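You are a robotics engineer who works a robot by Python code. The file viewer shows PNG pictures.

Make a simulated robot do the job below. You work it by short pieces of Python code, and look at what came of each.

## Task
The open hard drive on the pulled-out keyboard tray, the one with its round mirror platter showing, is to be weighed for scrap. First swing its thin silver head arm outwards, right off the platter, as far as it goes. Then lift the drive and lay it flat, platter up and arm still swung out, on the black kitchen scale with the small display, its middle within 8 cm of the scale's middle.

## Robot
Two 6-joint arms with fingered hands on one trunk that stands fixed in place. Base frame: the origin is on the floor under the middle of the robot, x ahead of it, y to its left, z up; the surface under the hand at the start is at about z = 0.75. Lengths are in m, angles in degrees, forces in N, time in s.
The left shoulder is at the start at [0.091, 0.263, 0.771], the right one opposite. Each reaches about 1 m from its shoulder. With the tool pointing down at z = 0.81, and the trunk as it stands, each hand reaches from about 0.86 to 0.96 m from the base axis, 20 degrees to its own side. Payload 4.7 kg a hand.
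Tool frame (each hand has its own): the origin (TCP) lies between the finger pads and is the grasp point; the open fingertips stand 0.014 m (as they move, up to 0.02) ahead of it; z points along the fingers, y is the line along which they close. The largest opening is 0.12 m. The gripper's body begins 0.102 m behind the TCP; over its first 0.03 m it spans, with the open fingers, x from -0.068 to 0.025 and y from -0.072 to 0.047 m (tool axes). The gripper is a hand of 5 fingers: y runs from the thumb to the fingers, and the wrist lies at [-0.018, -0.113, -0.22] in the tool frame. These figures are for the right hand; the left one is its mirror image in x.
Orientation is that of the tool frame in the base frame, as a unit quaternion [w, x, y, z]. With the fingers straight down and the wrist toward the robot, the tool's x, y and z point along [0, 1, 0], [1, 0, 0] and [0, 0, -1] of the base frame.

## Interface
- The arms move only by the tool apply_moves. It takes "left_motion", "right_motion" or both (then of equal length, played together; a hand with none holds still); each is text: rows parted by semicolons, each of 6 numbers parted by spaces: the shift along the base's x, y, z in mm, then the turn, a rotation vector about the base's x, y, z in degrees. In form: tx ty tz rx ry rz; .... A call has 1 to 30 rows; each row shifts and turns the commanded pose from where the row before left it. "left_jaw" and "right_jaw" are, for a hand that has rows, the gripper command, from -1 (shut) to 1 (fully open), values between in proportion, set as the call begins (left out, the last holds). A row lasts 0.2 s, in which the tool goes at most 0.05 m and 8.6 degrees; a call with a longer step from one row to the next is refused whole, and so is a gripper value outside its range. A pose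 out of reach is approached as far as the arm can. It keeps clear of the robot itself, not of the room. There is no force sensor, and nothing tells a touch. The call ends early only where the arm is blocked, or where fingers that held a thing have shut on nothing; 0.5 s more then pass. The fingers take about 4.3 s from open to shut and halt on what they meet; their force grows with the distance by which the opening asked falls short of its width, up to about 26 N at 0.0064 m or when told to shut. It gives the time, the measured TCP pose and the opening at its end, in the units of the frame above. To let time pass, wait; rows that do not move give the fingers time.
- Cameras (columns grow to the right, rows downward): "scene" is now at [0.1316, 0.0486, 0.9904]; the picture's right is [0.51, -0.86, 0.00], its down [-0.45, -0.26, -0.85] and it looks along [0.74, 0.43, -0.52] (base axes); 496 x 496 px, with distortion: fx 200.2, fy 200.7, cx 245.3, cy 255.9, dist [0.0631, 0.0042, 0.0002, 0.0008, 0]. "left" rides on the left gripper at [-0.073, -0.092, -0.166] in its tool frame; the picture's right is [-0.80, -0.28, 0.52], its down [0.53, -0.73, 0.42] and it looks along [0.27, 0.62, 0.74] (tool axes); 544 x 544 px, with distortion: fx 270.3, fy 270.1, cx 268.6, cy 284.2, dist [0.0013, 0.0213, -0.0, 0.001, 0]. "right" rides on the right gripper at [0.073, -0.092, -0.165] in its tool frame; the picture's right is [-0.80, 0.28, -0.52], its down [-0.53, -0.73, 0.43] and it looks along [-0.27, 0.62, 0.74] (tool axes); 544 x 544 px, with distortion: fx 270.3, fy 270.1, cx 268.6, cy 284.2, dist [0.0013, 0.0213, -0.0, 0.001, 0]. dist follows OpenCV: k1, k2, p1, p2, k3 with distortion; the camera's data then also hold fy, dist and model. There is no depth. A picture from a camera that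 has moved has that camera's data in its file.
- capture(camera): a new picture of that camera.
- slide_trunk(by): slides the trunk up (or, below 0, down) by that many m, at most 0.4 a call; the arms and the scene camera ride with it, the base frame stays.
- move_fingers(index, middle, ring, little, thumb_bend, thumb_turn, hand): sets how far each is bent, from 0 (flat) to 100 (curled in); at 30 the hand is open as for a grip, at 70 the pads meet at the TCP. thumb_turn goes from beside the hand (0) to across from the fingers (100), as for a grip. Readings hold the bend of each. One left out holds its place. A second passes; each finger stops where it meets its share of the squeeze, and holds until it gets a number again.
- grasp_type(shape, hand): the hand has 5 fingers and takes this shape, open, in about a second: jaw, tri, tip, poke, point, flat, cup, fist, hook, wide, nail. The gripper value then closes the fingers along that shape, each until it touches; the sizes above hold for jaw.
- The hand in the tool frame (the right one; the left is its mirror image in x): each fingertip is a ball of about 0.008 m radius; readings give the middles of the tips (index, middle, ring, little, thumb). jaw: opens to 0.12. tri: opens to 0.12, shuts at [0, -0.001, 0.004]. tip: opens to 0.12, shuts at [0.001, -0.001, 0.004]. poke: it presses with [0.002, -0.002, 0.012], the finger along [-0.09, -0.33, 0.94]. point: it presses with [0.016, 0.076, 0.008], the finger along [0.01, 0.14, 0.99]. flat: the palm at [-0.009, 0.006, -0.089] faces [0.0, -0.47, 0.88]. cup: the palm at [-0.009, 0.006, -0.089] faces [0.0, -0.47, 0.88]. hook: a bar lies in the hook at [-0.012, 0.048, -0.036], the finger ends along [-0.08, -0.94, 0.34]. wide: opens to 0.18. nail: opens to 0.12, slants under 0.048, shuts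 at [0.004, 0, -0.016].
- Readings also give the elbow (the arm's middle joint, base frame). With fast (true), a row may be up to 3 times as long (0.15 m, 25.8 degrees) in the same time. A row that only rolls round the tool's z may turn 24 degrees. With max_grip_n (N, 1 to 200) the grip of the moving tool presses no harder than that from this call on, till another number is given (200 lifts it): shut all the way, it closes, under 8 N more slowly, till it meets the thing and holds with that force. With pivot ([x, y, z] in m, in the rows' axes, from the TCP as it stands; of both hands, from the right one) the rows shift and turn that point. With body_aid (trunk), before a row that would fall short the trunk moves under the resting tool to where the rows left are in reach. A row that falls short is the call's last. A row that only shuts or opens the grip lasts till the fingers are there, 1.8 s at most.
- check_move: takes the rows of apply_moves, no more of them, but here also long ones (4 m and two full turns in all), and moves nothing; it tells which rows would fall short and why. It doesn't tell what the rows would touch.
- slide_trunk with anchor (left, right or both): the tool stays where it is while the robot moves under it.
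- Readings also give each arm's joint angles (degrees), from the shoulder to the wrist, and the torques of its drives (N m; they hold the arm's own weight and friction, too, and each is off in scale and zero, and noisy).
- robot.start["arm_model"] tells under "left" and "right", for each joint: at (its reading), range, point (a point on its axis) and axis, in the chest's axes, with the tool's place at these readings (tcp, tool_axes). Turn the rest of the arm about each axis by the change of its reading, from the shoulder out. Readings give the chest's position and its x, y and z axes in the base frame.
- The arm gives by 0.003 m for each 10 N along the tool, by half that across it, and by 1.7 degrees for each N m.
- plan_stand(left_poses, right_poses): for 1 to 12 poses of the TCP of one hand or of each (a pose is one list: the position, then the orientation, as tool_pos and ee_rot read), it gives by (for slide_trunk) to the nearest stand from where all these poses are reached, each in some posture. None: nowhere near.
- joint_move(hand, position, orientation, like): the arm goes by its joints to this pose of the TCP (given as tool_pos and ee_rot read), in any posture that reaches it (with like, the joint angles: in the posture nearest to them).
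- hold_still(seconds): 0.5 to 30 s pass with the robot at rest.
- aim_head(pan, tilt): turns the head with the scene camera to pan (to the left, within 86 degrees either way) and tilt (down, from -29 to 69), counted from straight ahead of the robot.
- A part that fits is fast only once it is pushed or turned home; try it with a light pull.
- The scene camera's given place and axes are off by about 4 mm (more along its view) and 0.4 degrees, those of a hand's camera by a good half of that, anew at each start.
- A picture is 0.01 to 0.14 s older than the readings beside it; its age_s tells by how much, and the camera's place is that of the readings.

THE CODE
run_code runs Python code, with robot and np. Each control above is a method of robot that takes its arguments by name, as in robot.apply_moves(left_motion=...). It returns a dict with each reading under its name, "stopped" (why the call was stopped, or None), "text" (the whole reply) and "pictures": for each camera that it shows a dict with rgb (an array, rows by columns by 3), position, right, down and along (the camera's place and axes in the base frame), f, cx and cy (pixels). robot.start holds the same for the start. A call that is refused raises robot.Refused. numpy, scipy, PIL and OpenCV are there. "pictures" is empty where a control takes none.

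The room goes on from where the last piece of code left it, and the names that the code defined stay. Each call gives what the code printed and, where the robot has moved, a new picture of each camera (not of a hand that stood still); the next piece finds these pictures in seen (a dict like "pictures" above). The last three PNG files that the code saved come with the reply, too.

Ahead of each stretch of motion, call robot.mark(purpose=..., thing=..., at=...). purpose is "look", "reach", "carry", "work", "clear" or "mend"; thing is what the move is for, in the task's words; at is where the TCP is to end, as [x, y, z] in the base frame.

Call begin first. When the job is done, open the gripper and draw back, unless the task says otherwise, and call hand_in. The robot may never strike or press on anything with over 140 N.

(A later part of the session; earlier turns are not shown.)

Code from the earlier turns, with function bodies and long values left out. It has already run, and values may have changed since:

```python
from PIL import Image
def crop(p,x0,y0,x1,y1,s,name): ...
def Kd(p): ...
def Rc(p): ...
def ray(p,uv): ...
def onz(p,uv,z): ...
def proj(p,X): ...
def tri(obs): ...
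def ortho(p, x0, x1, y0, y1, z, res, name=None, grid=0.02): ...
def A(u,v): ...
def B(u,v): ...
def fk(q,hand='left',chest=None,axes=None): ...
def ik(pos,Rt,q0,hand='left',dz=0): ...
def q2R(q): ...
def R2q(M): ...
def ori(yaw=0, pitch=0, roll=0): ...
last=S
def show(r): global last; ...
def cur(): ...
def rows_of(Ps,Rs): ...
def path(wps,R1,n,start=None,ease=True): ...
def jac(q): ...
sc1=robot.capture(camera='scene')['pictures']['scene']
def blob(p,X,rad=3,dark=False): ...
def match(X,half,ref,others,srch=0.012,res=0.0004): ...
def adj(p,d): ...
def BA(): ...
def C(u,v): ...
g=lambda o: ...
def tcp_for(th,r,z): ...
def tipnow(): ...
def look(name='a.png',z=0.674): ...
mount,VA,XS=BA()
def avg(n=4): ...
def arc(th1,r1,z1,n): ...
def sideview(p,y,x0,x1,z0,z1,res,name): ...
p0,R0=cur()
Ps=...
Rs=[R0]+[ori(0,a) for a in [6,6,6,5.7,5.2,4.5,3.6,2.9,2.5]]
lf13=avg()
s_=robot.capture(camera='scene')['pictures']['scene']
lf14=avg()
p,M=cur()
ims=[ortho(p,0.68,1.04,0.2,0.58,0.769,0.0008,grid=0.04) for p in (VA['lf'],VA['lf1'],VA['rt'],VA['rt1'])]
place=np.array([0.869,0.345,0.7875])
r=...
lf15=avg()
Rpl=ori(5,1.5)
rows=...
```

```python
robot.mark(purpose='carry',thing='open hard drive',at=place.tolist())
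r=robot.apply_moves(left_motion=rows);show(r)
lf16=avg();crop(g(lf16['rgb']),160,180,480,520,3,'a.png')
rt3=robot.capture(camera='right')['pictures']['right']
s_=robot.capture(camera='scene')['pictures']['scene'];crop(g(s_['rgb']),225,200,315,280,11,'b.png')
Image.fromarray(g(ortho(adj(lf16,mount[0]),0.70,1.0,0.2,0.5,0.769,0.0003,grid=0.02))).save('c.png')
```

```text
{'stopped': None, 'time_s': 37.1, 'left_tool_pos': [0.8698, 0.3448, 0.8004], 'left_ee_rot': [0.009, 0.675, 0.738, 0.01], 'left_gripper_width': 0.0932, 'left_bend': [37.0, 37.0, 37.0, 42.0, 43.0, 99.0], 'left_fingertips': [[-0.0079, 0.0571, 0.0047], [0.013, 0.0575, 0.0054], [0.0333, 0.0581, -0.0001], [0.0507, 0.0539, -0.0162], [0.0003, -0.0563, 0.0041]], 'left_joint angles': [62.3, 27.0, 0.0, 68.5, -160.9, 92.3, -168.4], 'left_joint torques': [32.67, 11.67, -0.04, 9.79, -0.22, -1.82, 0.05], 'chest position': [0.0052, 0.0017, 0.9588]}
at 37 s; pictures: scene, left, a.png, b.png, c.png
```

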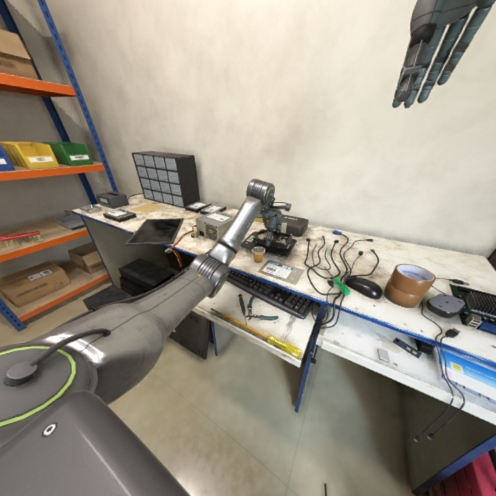

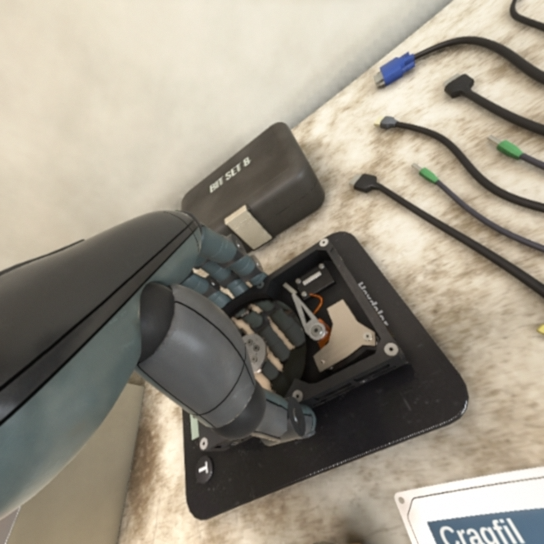

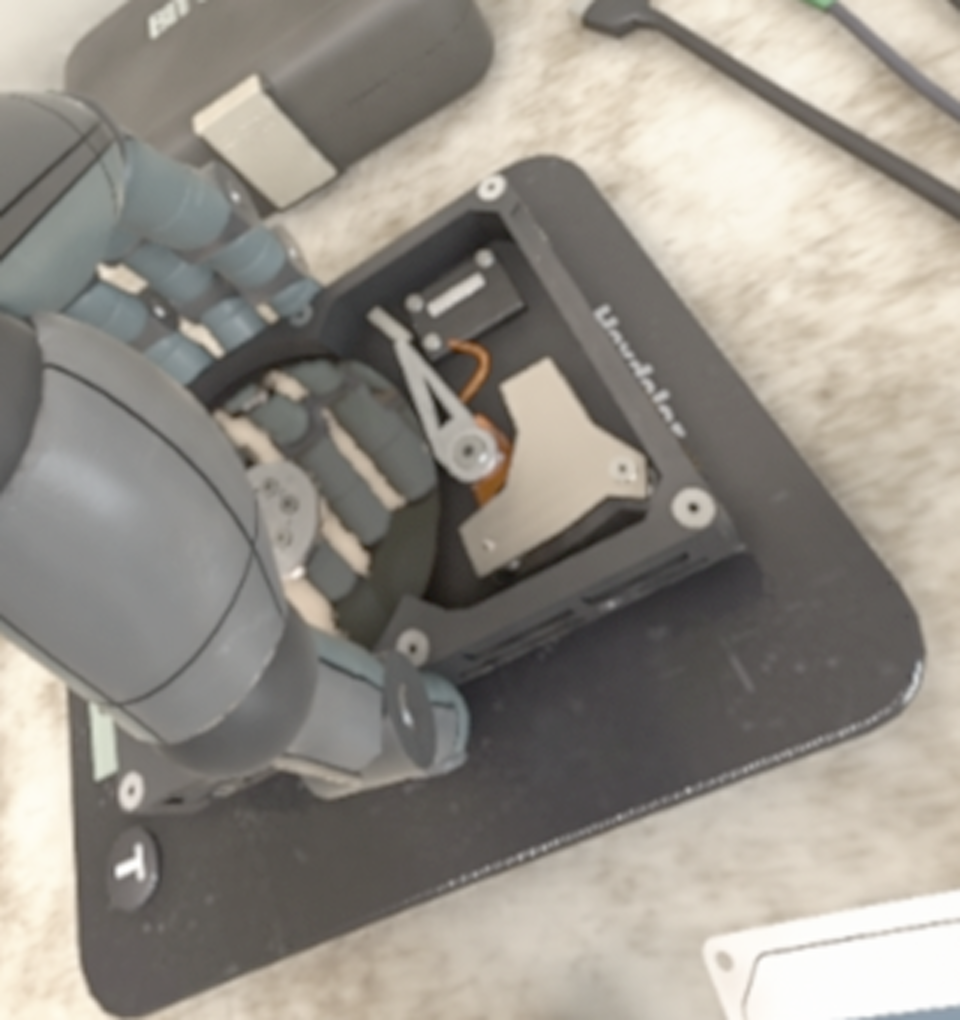

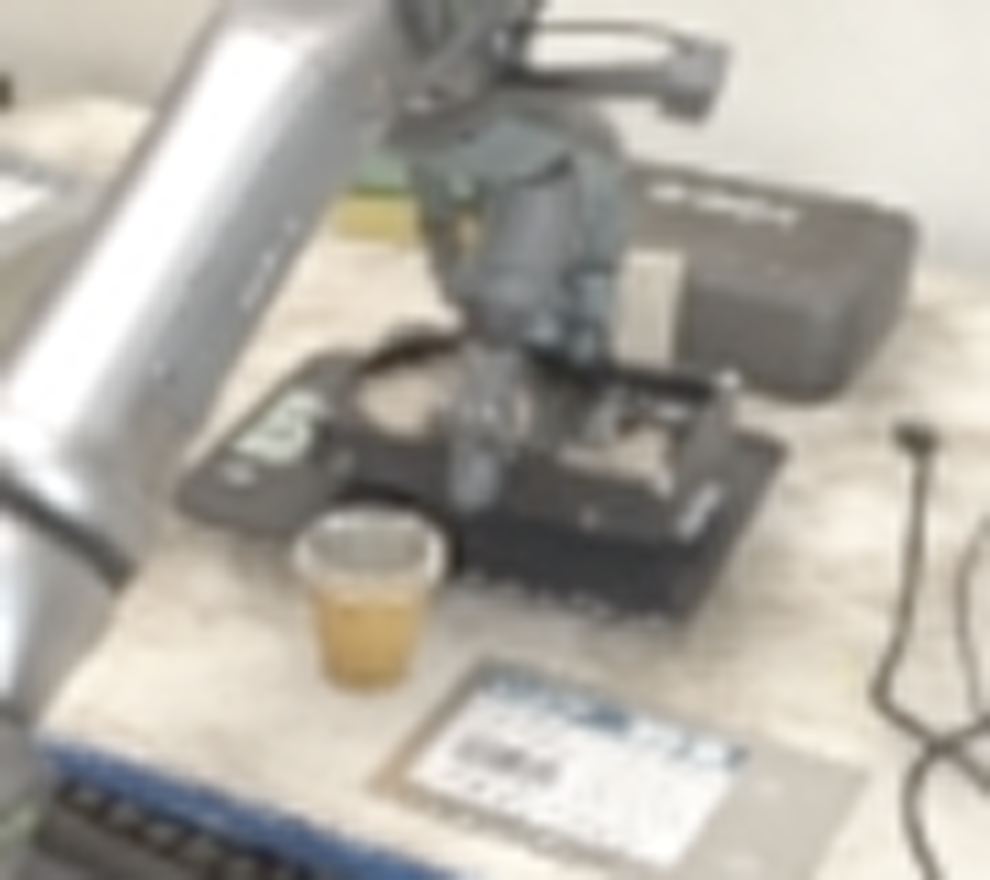

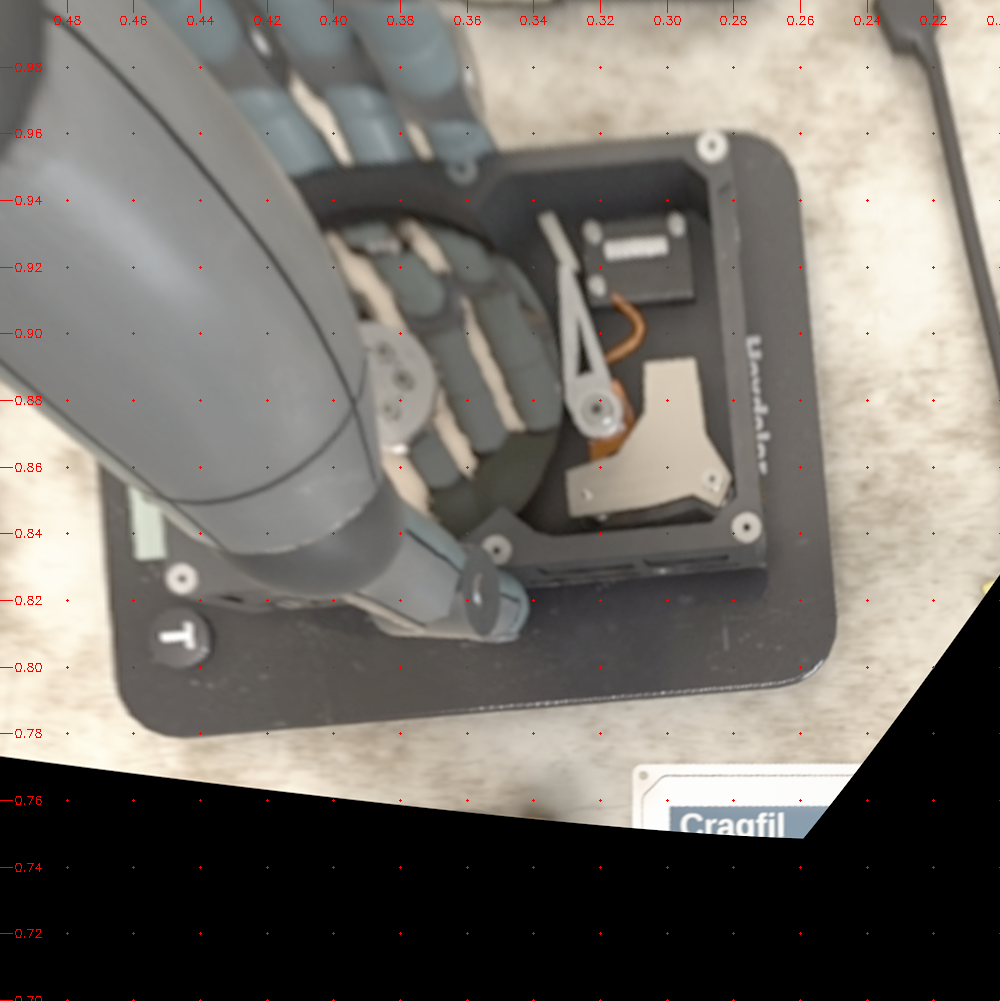

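```python
r=robot.apply_moves(left_motion='0 0 -3 0 0 0; 0 0 -4 0 0 0; 0 0 -3 0 0 0; 0 0 -2 0 0 0; 0 0 -1.2 0 0 0; 0 0 -1 0 0 0');show(r)
lf17=avg();crop(g(lf17['rgb']),160,180,480,520,3,'a.png')
rt3=robot.capture(camera='right')['pictures']['right'];crop(rt3,0,170,160,340,5,'c.png')
s_=robot.capture(camera='scene')['pictures']['scene'];crop(g(s_['rgb']),225,200,315,280,11,'b.png')
```

```text
{'stopped': None, 'time_s': 38.5, 'left_tool_pos': [0.8692, 0.3454, 0.7858], 'left_ee_rot': [0.009, 0.674, 0.738, 0.009], 'left_gripper_width': 0.0932, 'left_bend': [37.0, 37.0, 37.0, 42.0, 43.0, 99.0], 'left_fingertips': [[-0.0079, 0.0571, 0.0047], [0.013, 0.0575, 0.0054], [0.0333, 0.0581, -0.0001], [0.0507, 0.0539, -0.0162], [0.0003, -0.0563, 0.0041]], 'left_joint angles': [61.2, 26.7, 0.0, 68.8, -161.1, 91.4, -168.4], 'left_joint torques': [31.98, 12.15, -0.07, 8.96, -0.25, -1.79, -0.07], 'chest position': [0.005, 0.0016, 0.9588]}
at 38 s; pictures: scene, left, a.png, c.png, b.png
```

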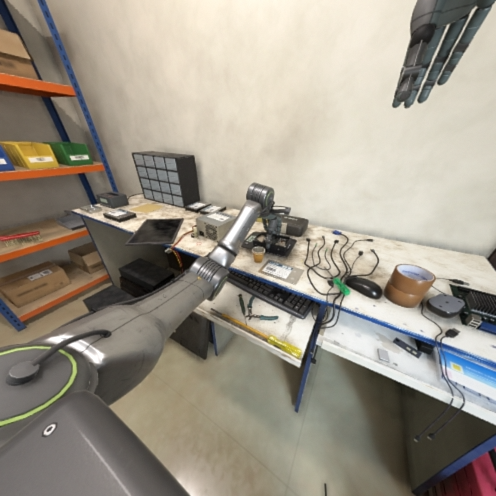

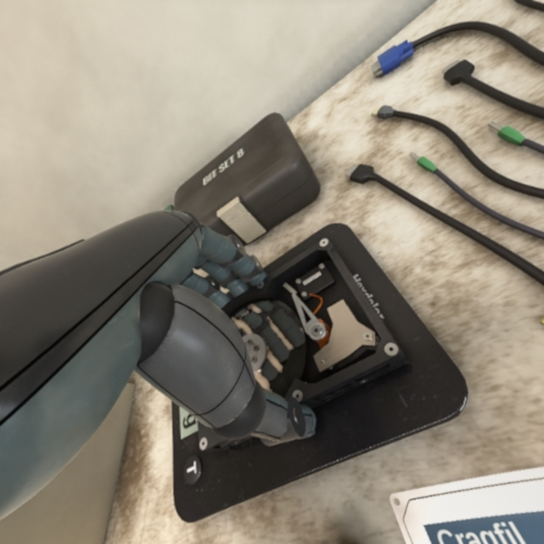

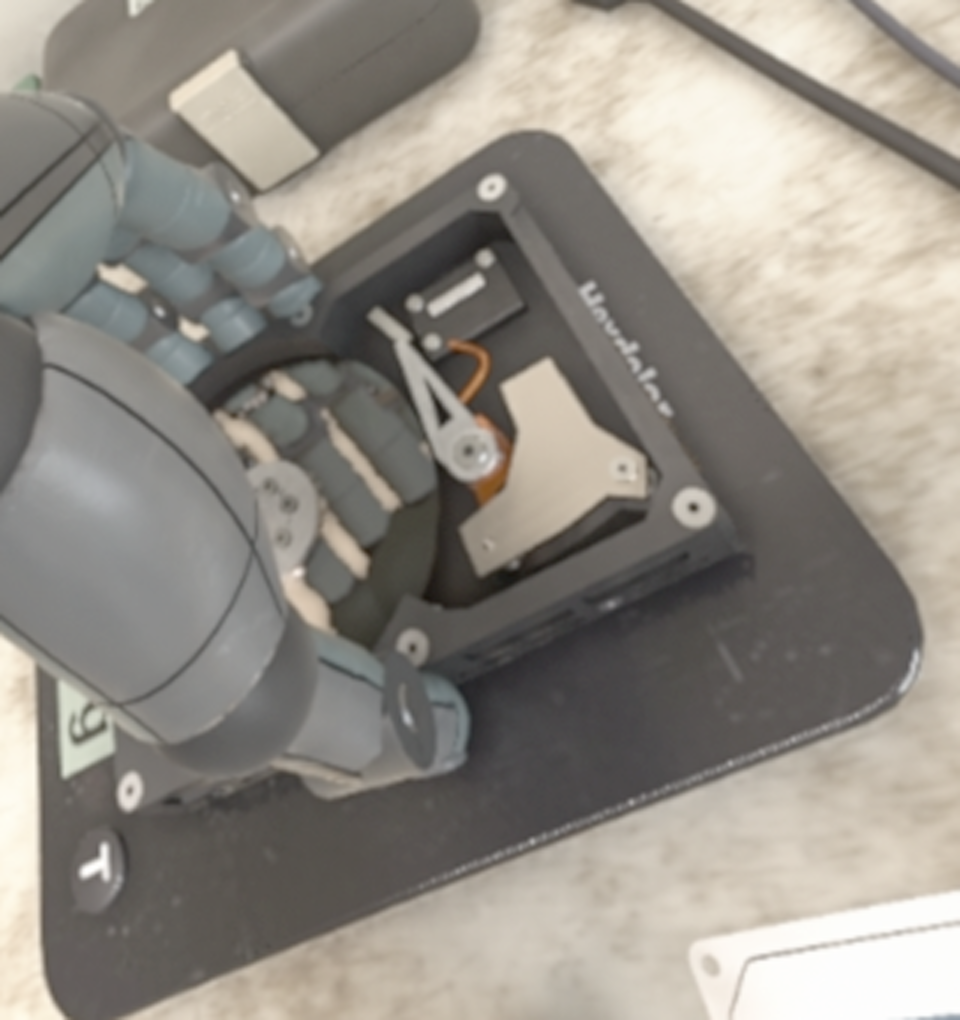

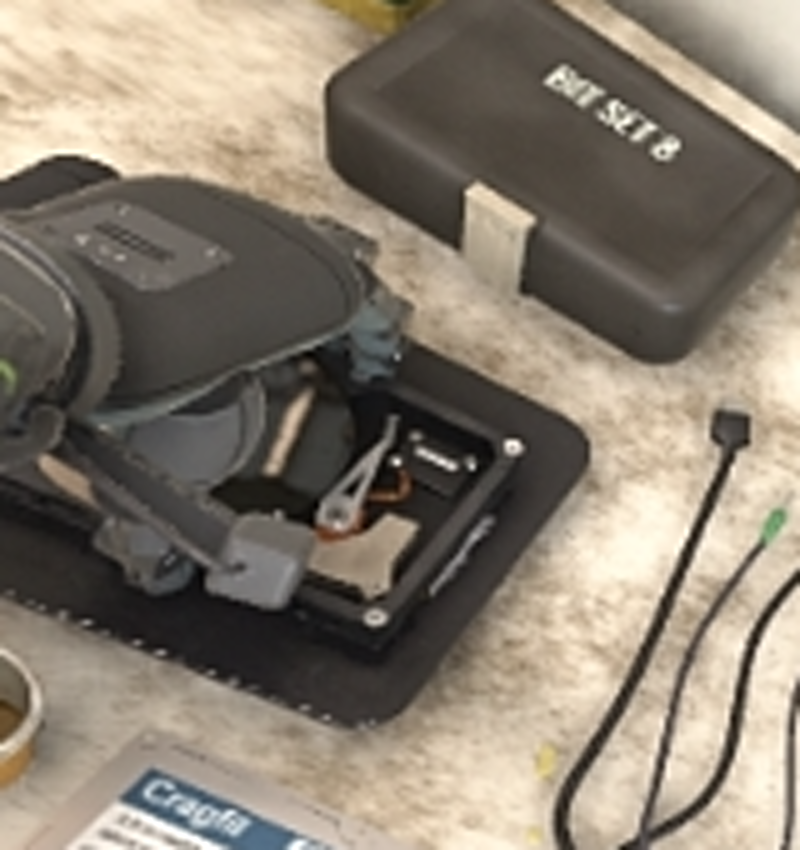

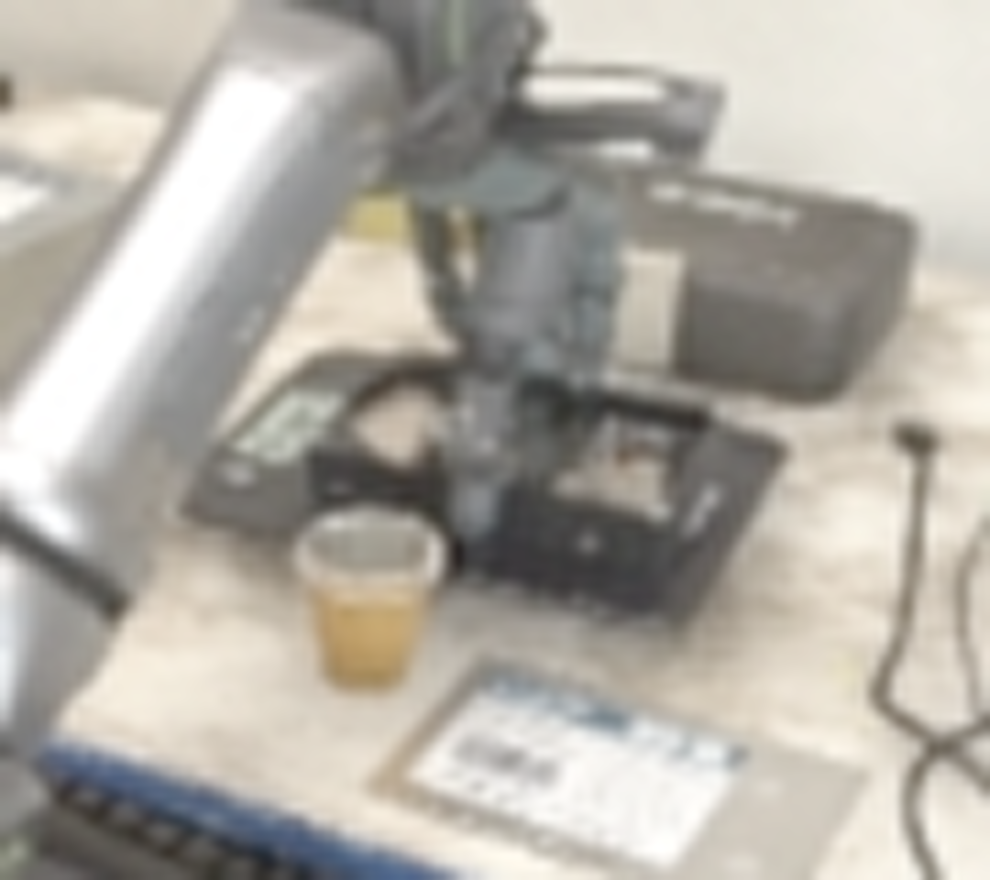

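```python
def avgc(c,n=4):
    ps=[robot.capture(camera=c)['pictures'][c] for _ in range(n)];p=dict(ps[0]);p['rgb']=np.mean([q['rgb'] for q in ps],0).round().astype(np.uint8);return p
sA=avgc('scene');rA=avgc('right')
r=robot.apply_moves(left_motion='0 0 -0.8 0 0 0; 0 0 -0.7 0 0 0');show(r)
sB=avgc('scene');rB=avgc('right');lf18=avg()
z=lambda p,m:ortho(adj(p,mount[m]),0.80,0.92,0.41,0.48,0.768,0.0003,grid=None)
Image.fromarray(np.vstack([np.hstack([z(sc1,2),z(sA,2),z(sB,2)]),np.hstack([z(lf15,0),z(lf17,0),z(lf18,0)])])).save('a.png')
crop(g(lf18['rgb']),160,180,480,520,3,'b.png')
```

```text
{'stopped': None, 'time_s': 38.9, 'left_tool_pos': [0.8695, 0.3458, 0.7858], 'left_ee_rot': [0.009, 0.674, 0.738, 0.01], 'left_gripper_width': 0.0931, 'left_bend': [37.0, 37.0, 37.0, 42.0, 43.0, 99.0], 'left_fingertips': [[-0.0079, 0.0571, 0.0047], [0.013, 0.0575, 0.0054], [0.0333, 0.0581, -0.0001], [0.0507, 0.0539, -0.0162], [0.0003, -0.0563, 0.0041]], 'left_joint angles': [61.3, 26.7, 0.0, 68.5, -161.1, 91.3, -168.5], 'left_joint torques': [30.28, 11.14, -0.13, 8.01, -0.37, -1.58, -0.09], 'chest position': [0.0047, 0.0015, 0.9589]}
at 39 s; pictures: scene, a.png, b.png
```

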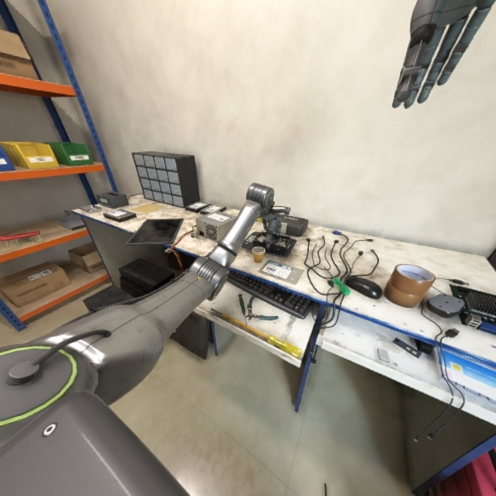

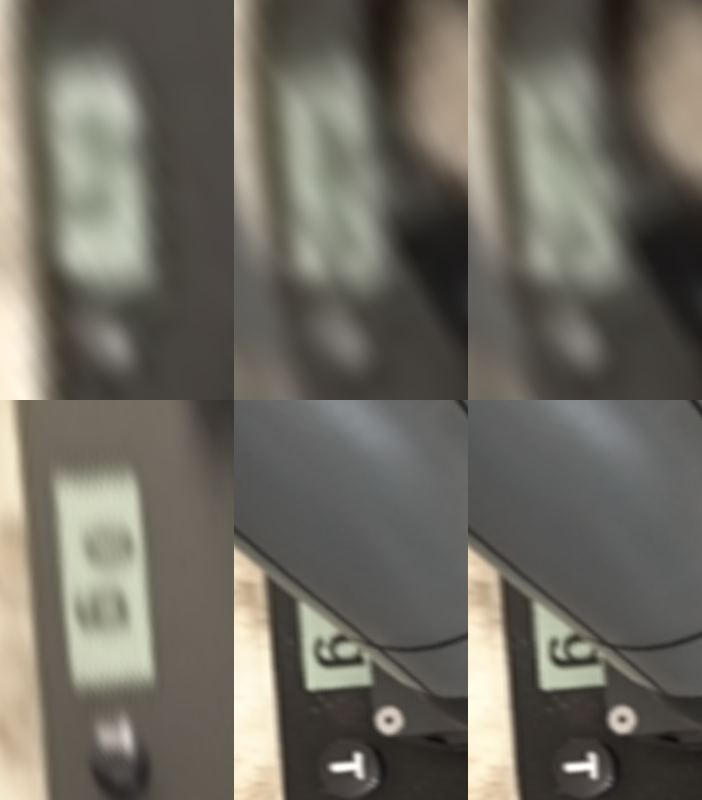

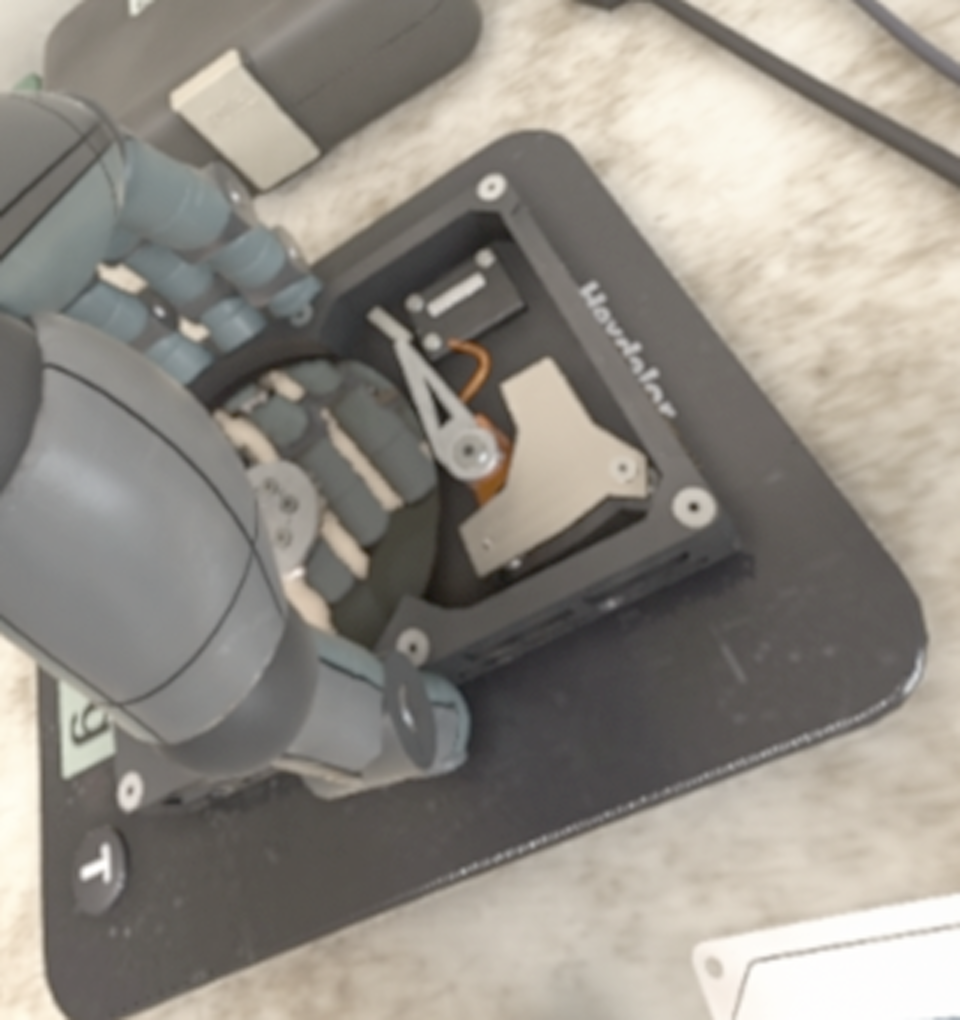

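```python
end=[0.76,0.37,0.905]
robot.mark(purpose='clear',thing='open hard drive',at=end)
p0,_=cur()
rows=path([p0+[0,0,0.04],p0+[-0.012,0.002,0.075],p0+[-0.055,0.012,0.107],end],ori(5,5),12)
c=robot.check_move(left_motion=rows)['text'];print(c)
r=robot.apply_moves(left_motion='; '.join(['0 0 0 0 0 0']*6),left_jaw=1);show(r)
if r['left_gripper_width']>0.115 and c.startswith('every row'):
    r=robot.apply_moves(left_motion=rows);show(r)
lf19=avg();crop(g(lf19['rgb']),130,140,400,400,4,'a.png')
Image.fromarray(g(ortho(adj(lf19,mount[0]),0.76,0.98,0.23,0.49,0.787,0.00026,grid=0.02))).save('b.png')
rC=avgc('right');Image.fromarray(g(ortho(adj(rC,mount[1]),0.76,0.98,0.23,0.49,0.787,0.00026,grid=0.02))).save('c.png')
```

```text
every row is in reach
left fingertips at the last pose, as now bent (base frame): [[0.817, 0.368, 0.903], [0.816, 0.388, 0.904], [0.814, 0.408, 0.909], [0.808, 0.425, 0.924], [0.704, 0.366, 0.895]]
{'stopped': None, 'time_s': 42.1, 'left_tool_pos': [0.8686, 0.3457, 0.785], 'left_ee_rot': [0.009, 0.675, 0.738, 0.01], 'left_gripper_width': 0.1127, 'left_bend': [30.0, 30.0, 30.0, 31.0, 34.0, 97.0], 'left_fingertips': [[-0.0067, 0.0679, 0.0042], [0.0134, 0.0687, 0.0047], [0.0333, 0.0693, 0.001], [0.051, 0.0658, -0.0223], [0.0003, -0.0691, 0.0023]], 'left_joint angles': [61.1, 26.7, 0.0, 68.7, -161.1, 91.2, -168.5], 'left_joint torques': [30.0, 10.98, -0.05, 8.04, -0.22, -1.29, -0.03], 'chest position': [0.0047, 0.0015, 0.9588]}
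at 43 s; pictures: scene, left, a.png, b.png, c.png
```

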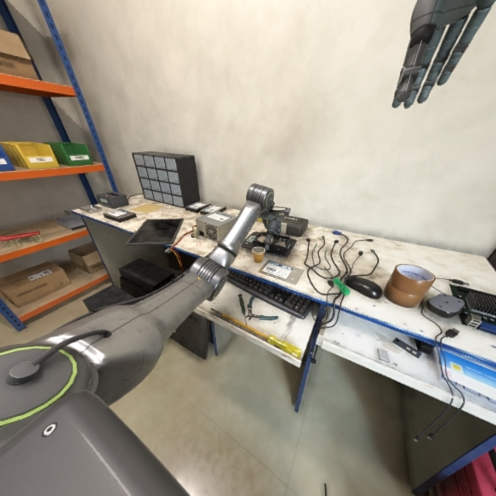

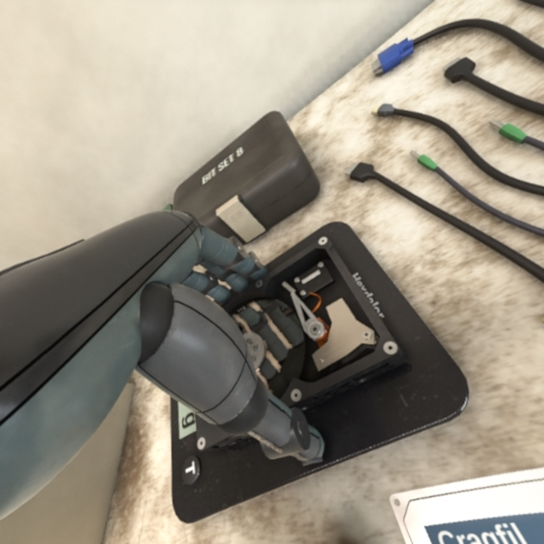

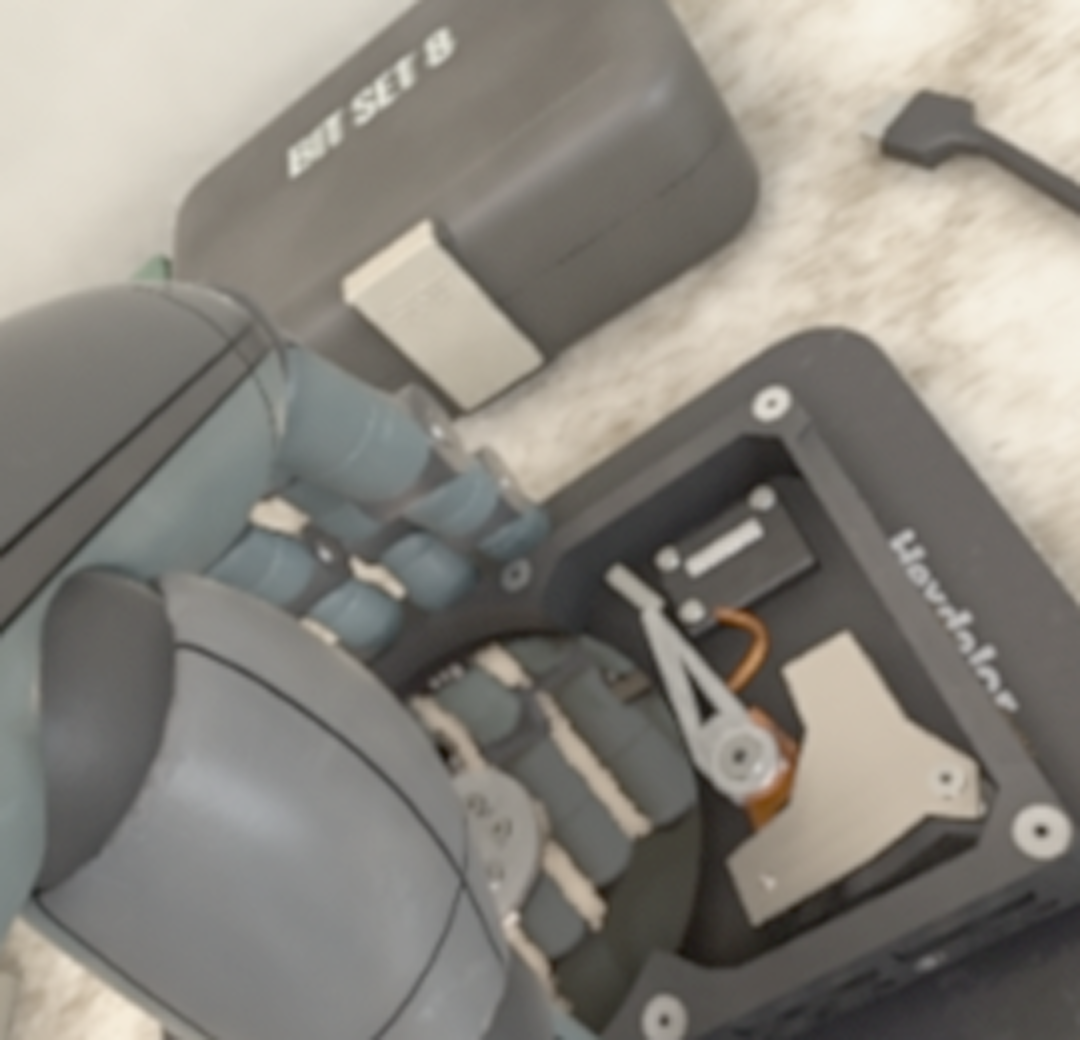

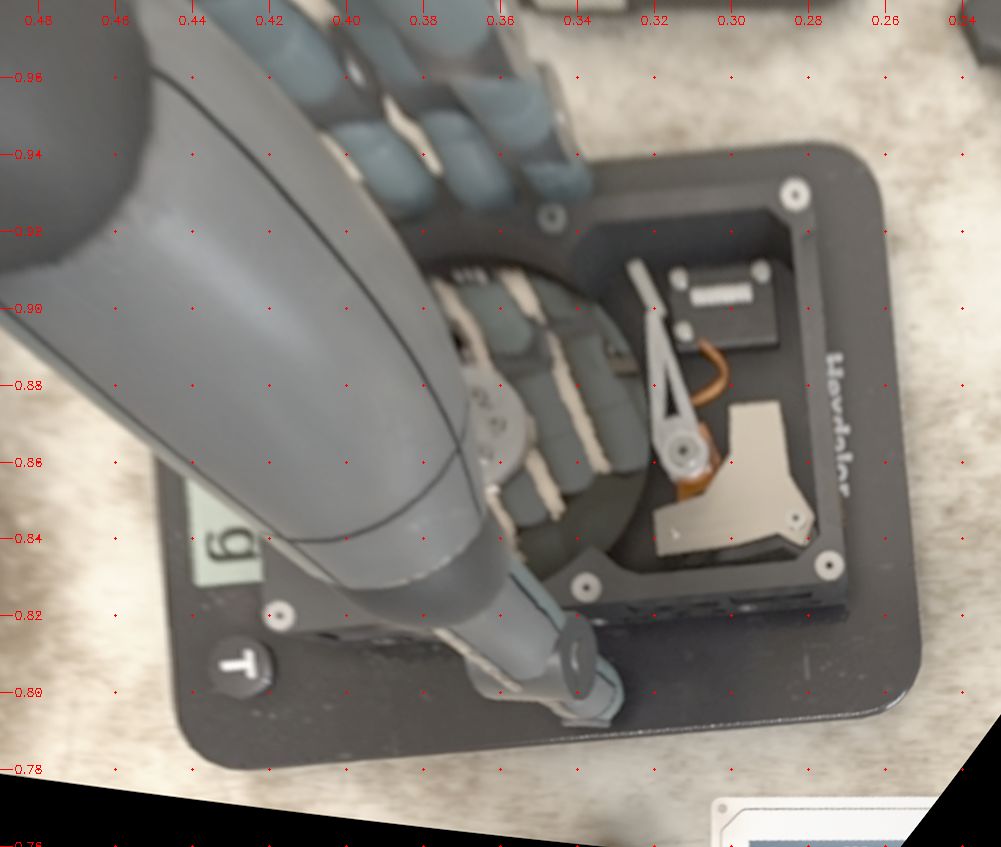

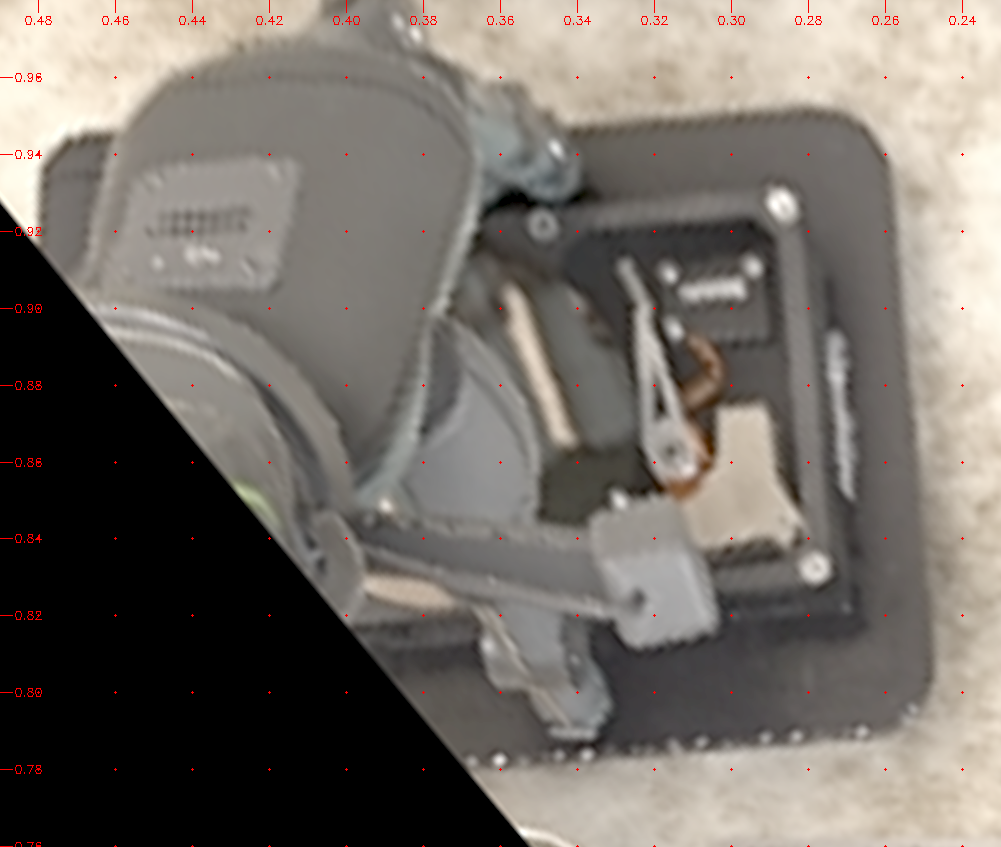

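```python
robot.mark(purpose='clear',thing='open hard drive',at=end)
r=robot.apply_moves(left_motion=rows);show(r)
lf19=avg();crop(g(lf19['rgb']),150,190,400,430,4,'a.png')
Image.fromarray(g(ortho(adj(lf19,mount[0]),0.76,0.98,0.23,0.49,0.787,0.00026,grid=0.02))).save('b.png')
rC=avgc('right');Image.fromarray(g(ortho(adj(rC,mount[1]),0.76,0.98,0.23,0.49,0.787,0.00026,grid=0.02))).save('c.png')
```

```text
{'stopped': None, 'time_s': 46.0, 'left_tool_pos': [0.7592, 0.3709, 0.9029], 'left_ee_rot': [0.028, 0.677, 0.734, 0.033], 'left_gripper_width': 0.1127, 'left_bend': [30.0, 30.0, 30.0, 31.0, 34.0, 97.0], 'left_fingertips': [[-0.0067, 0.0679, 0.0042], [0.0134, 0.0687, 0.0047], [0.0333, 0.0693, 0.001], [0.051, 0.0658, -0.0223], [0.0003, -0.0691, 0.0023]], 'left_joint angles': [59.9, 37.5, 0.0, 94.7, -149.0, 111.0, -159.8], 'left_joint torques': [26.69, 11.35, 0.1, 4.38, -0.29, -1.25, -0.03], 'chest position': [0.0053, 0.0018, 0.9589]}
at 47 s; pictures: scene, left, a.png, b.png, c.png
```

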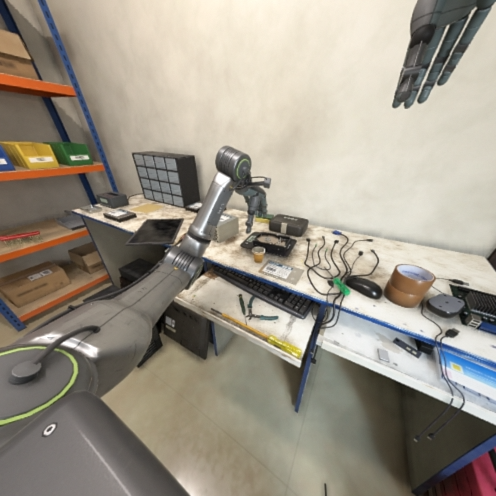

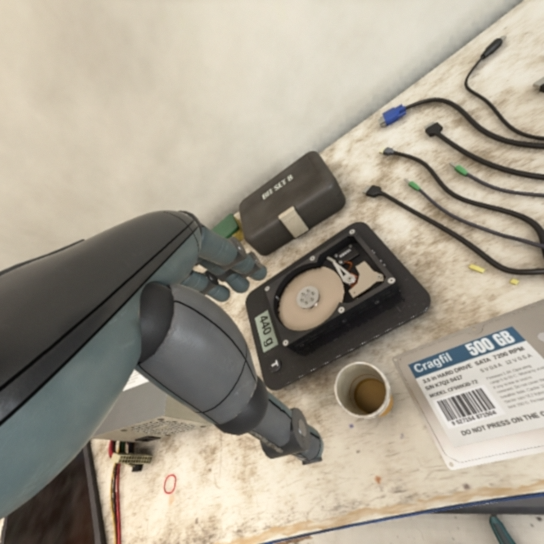

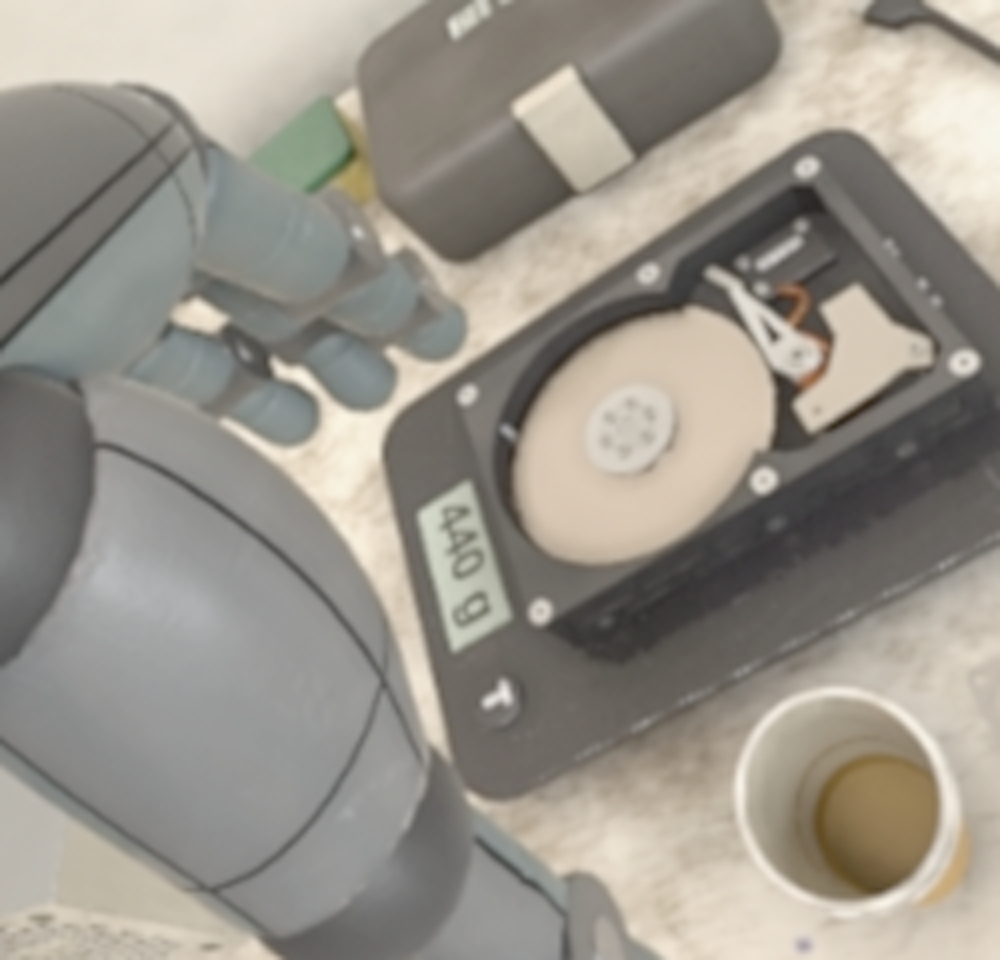

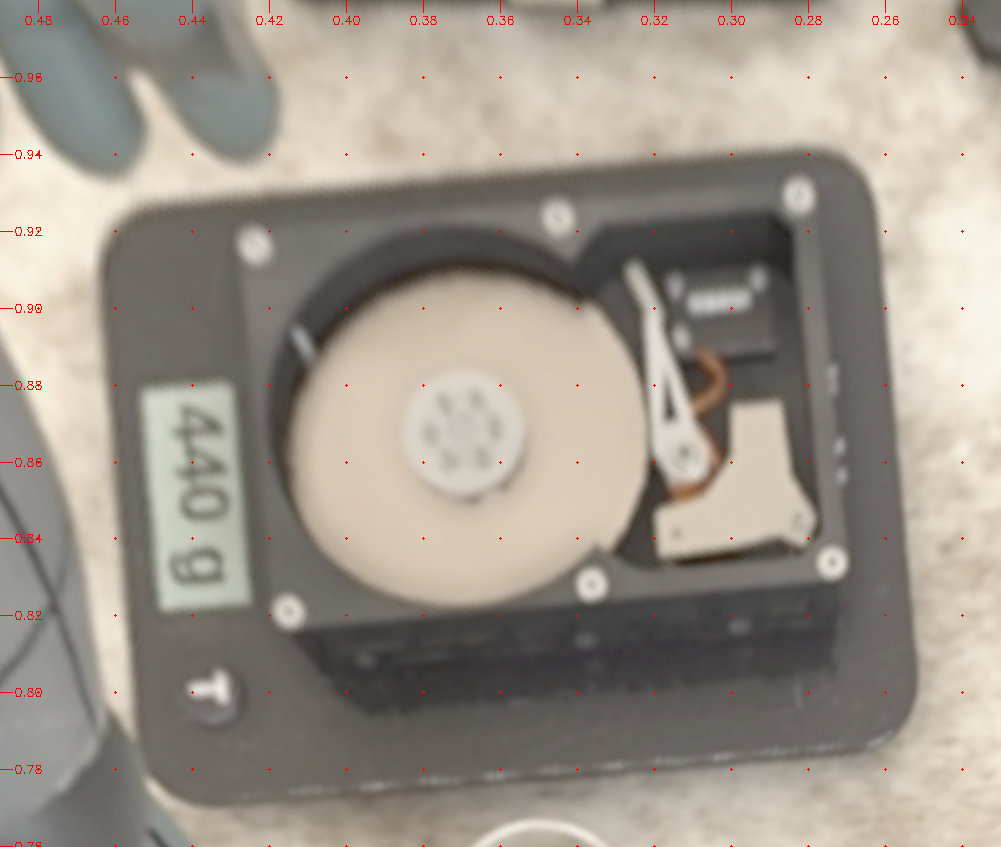

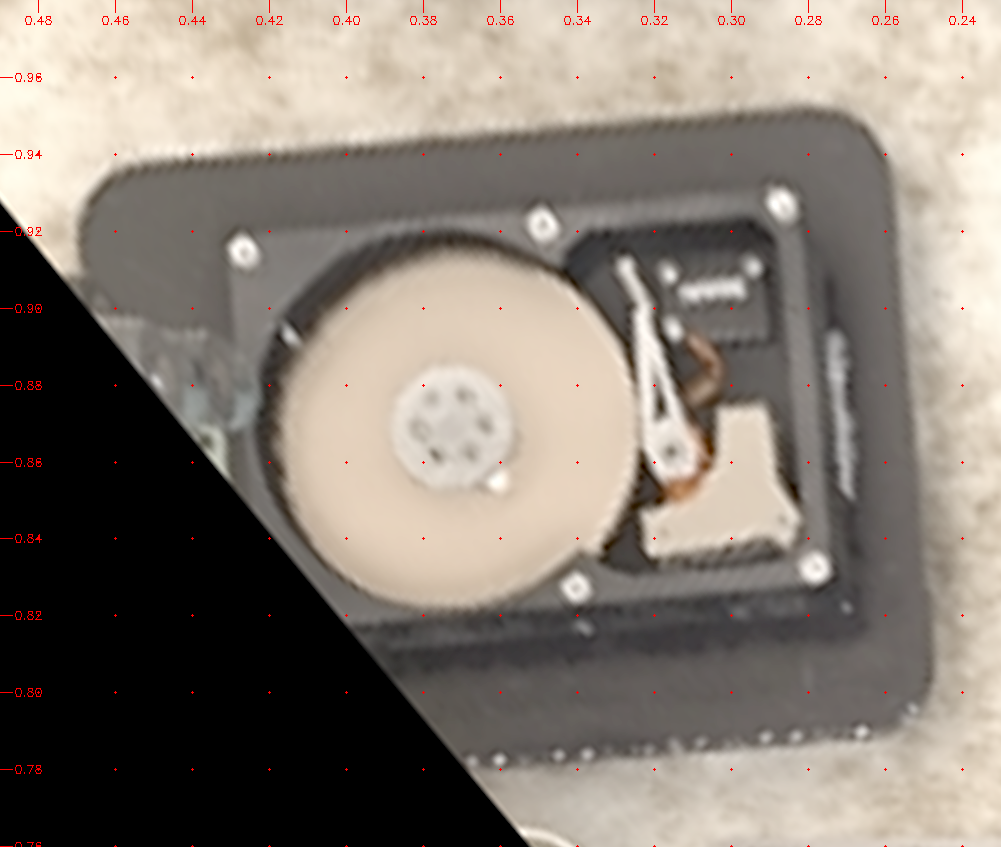

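Request:
hand_in()

```text
Handed in.
```

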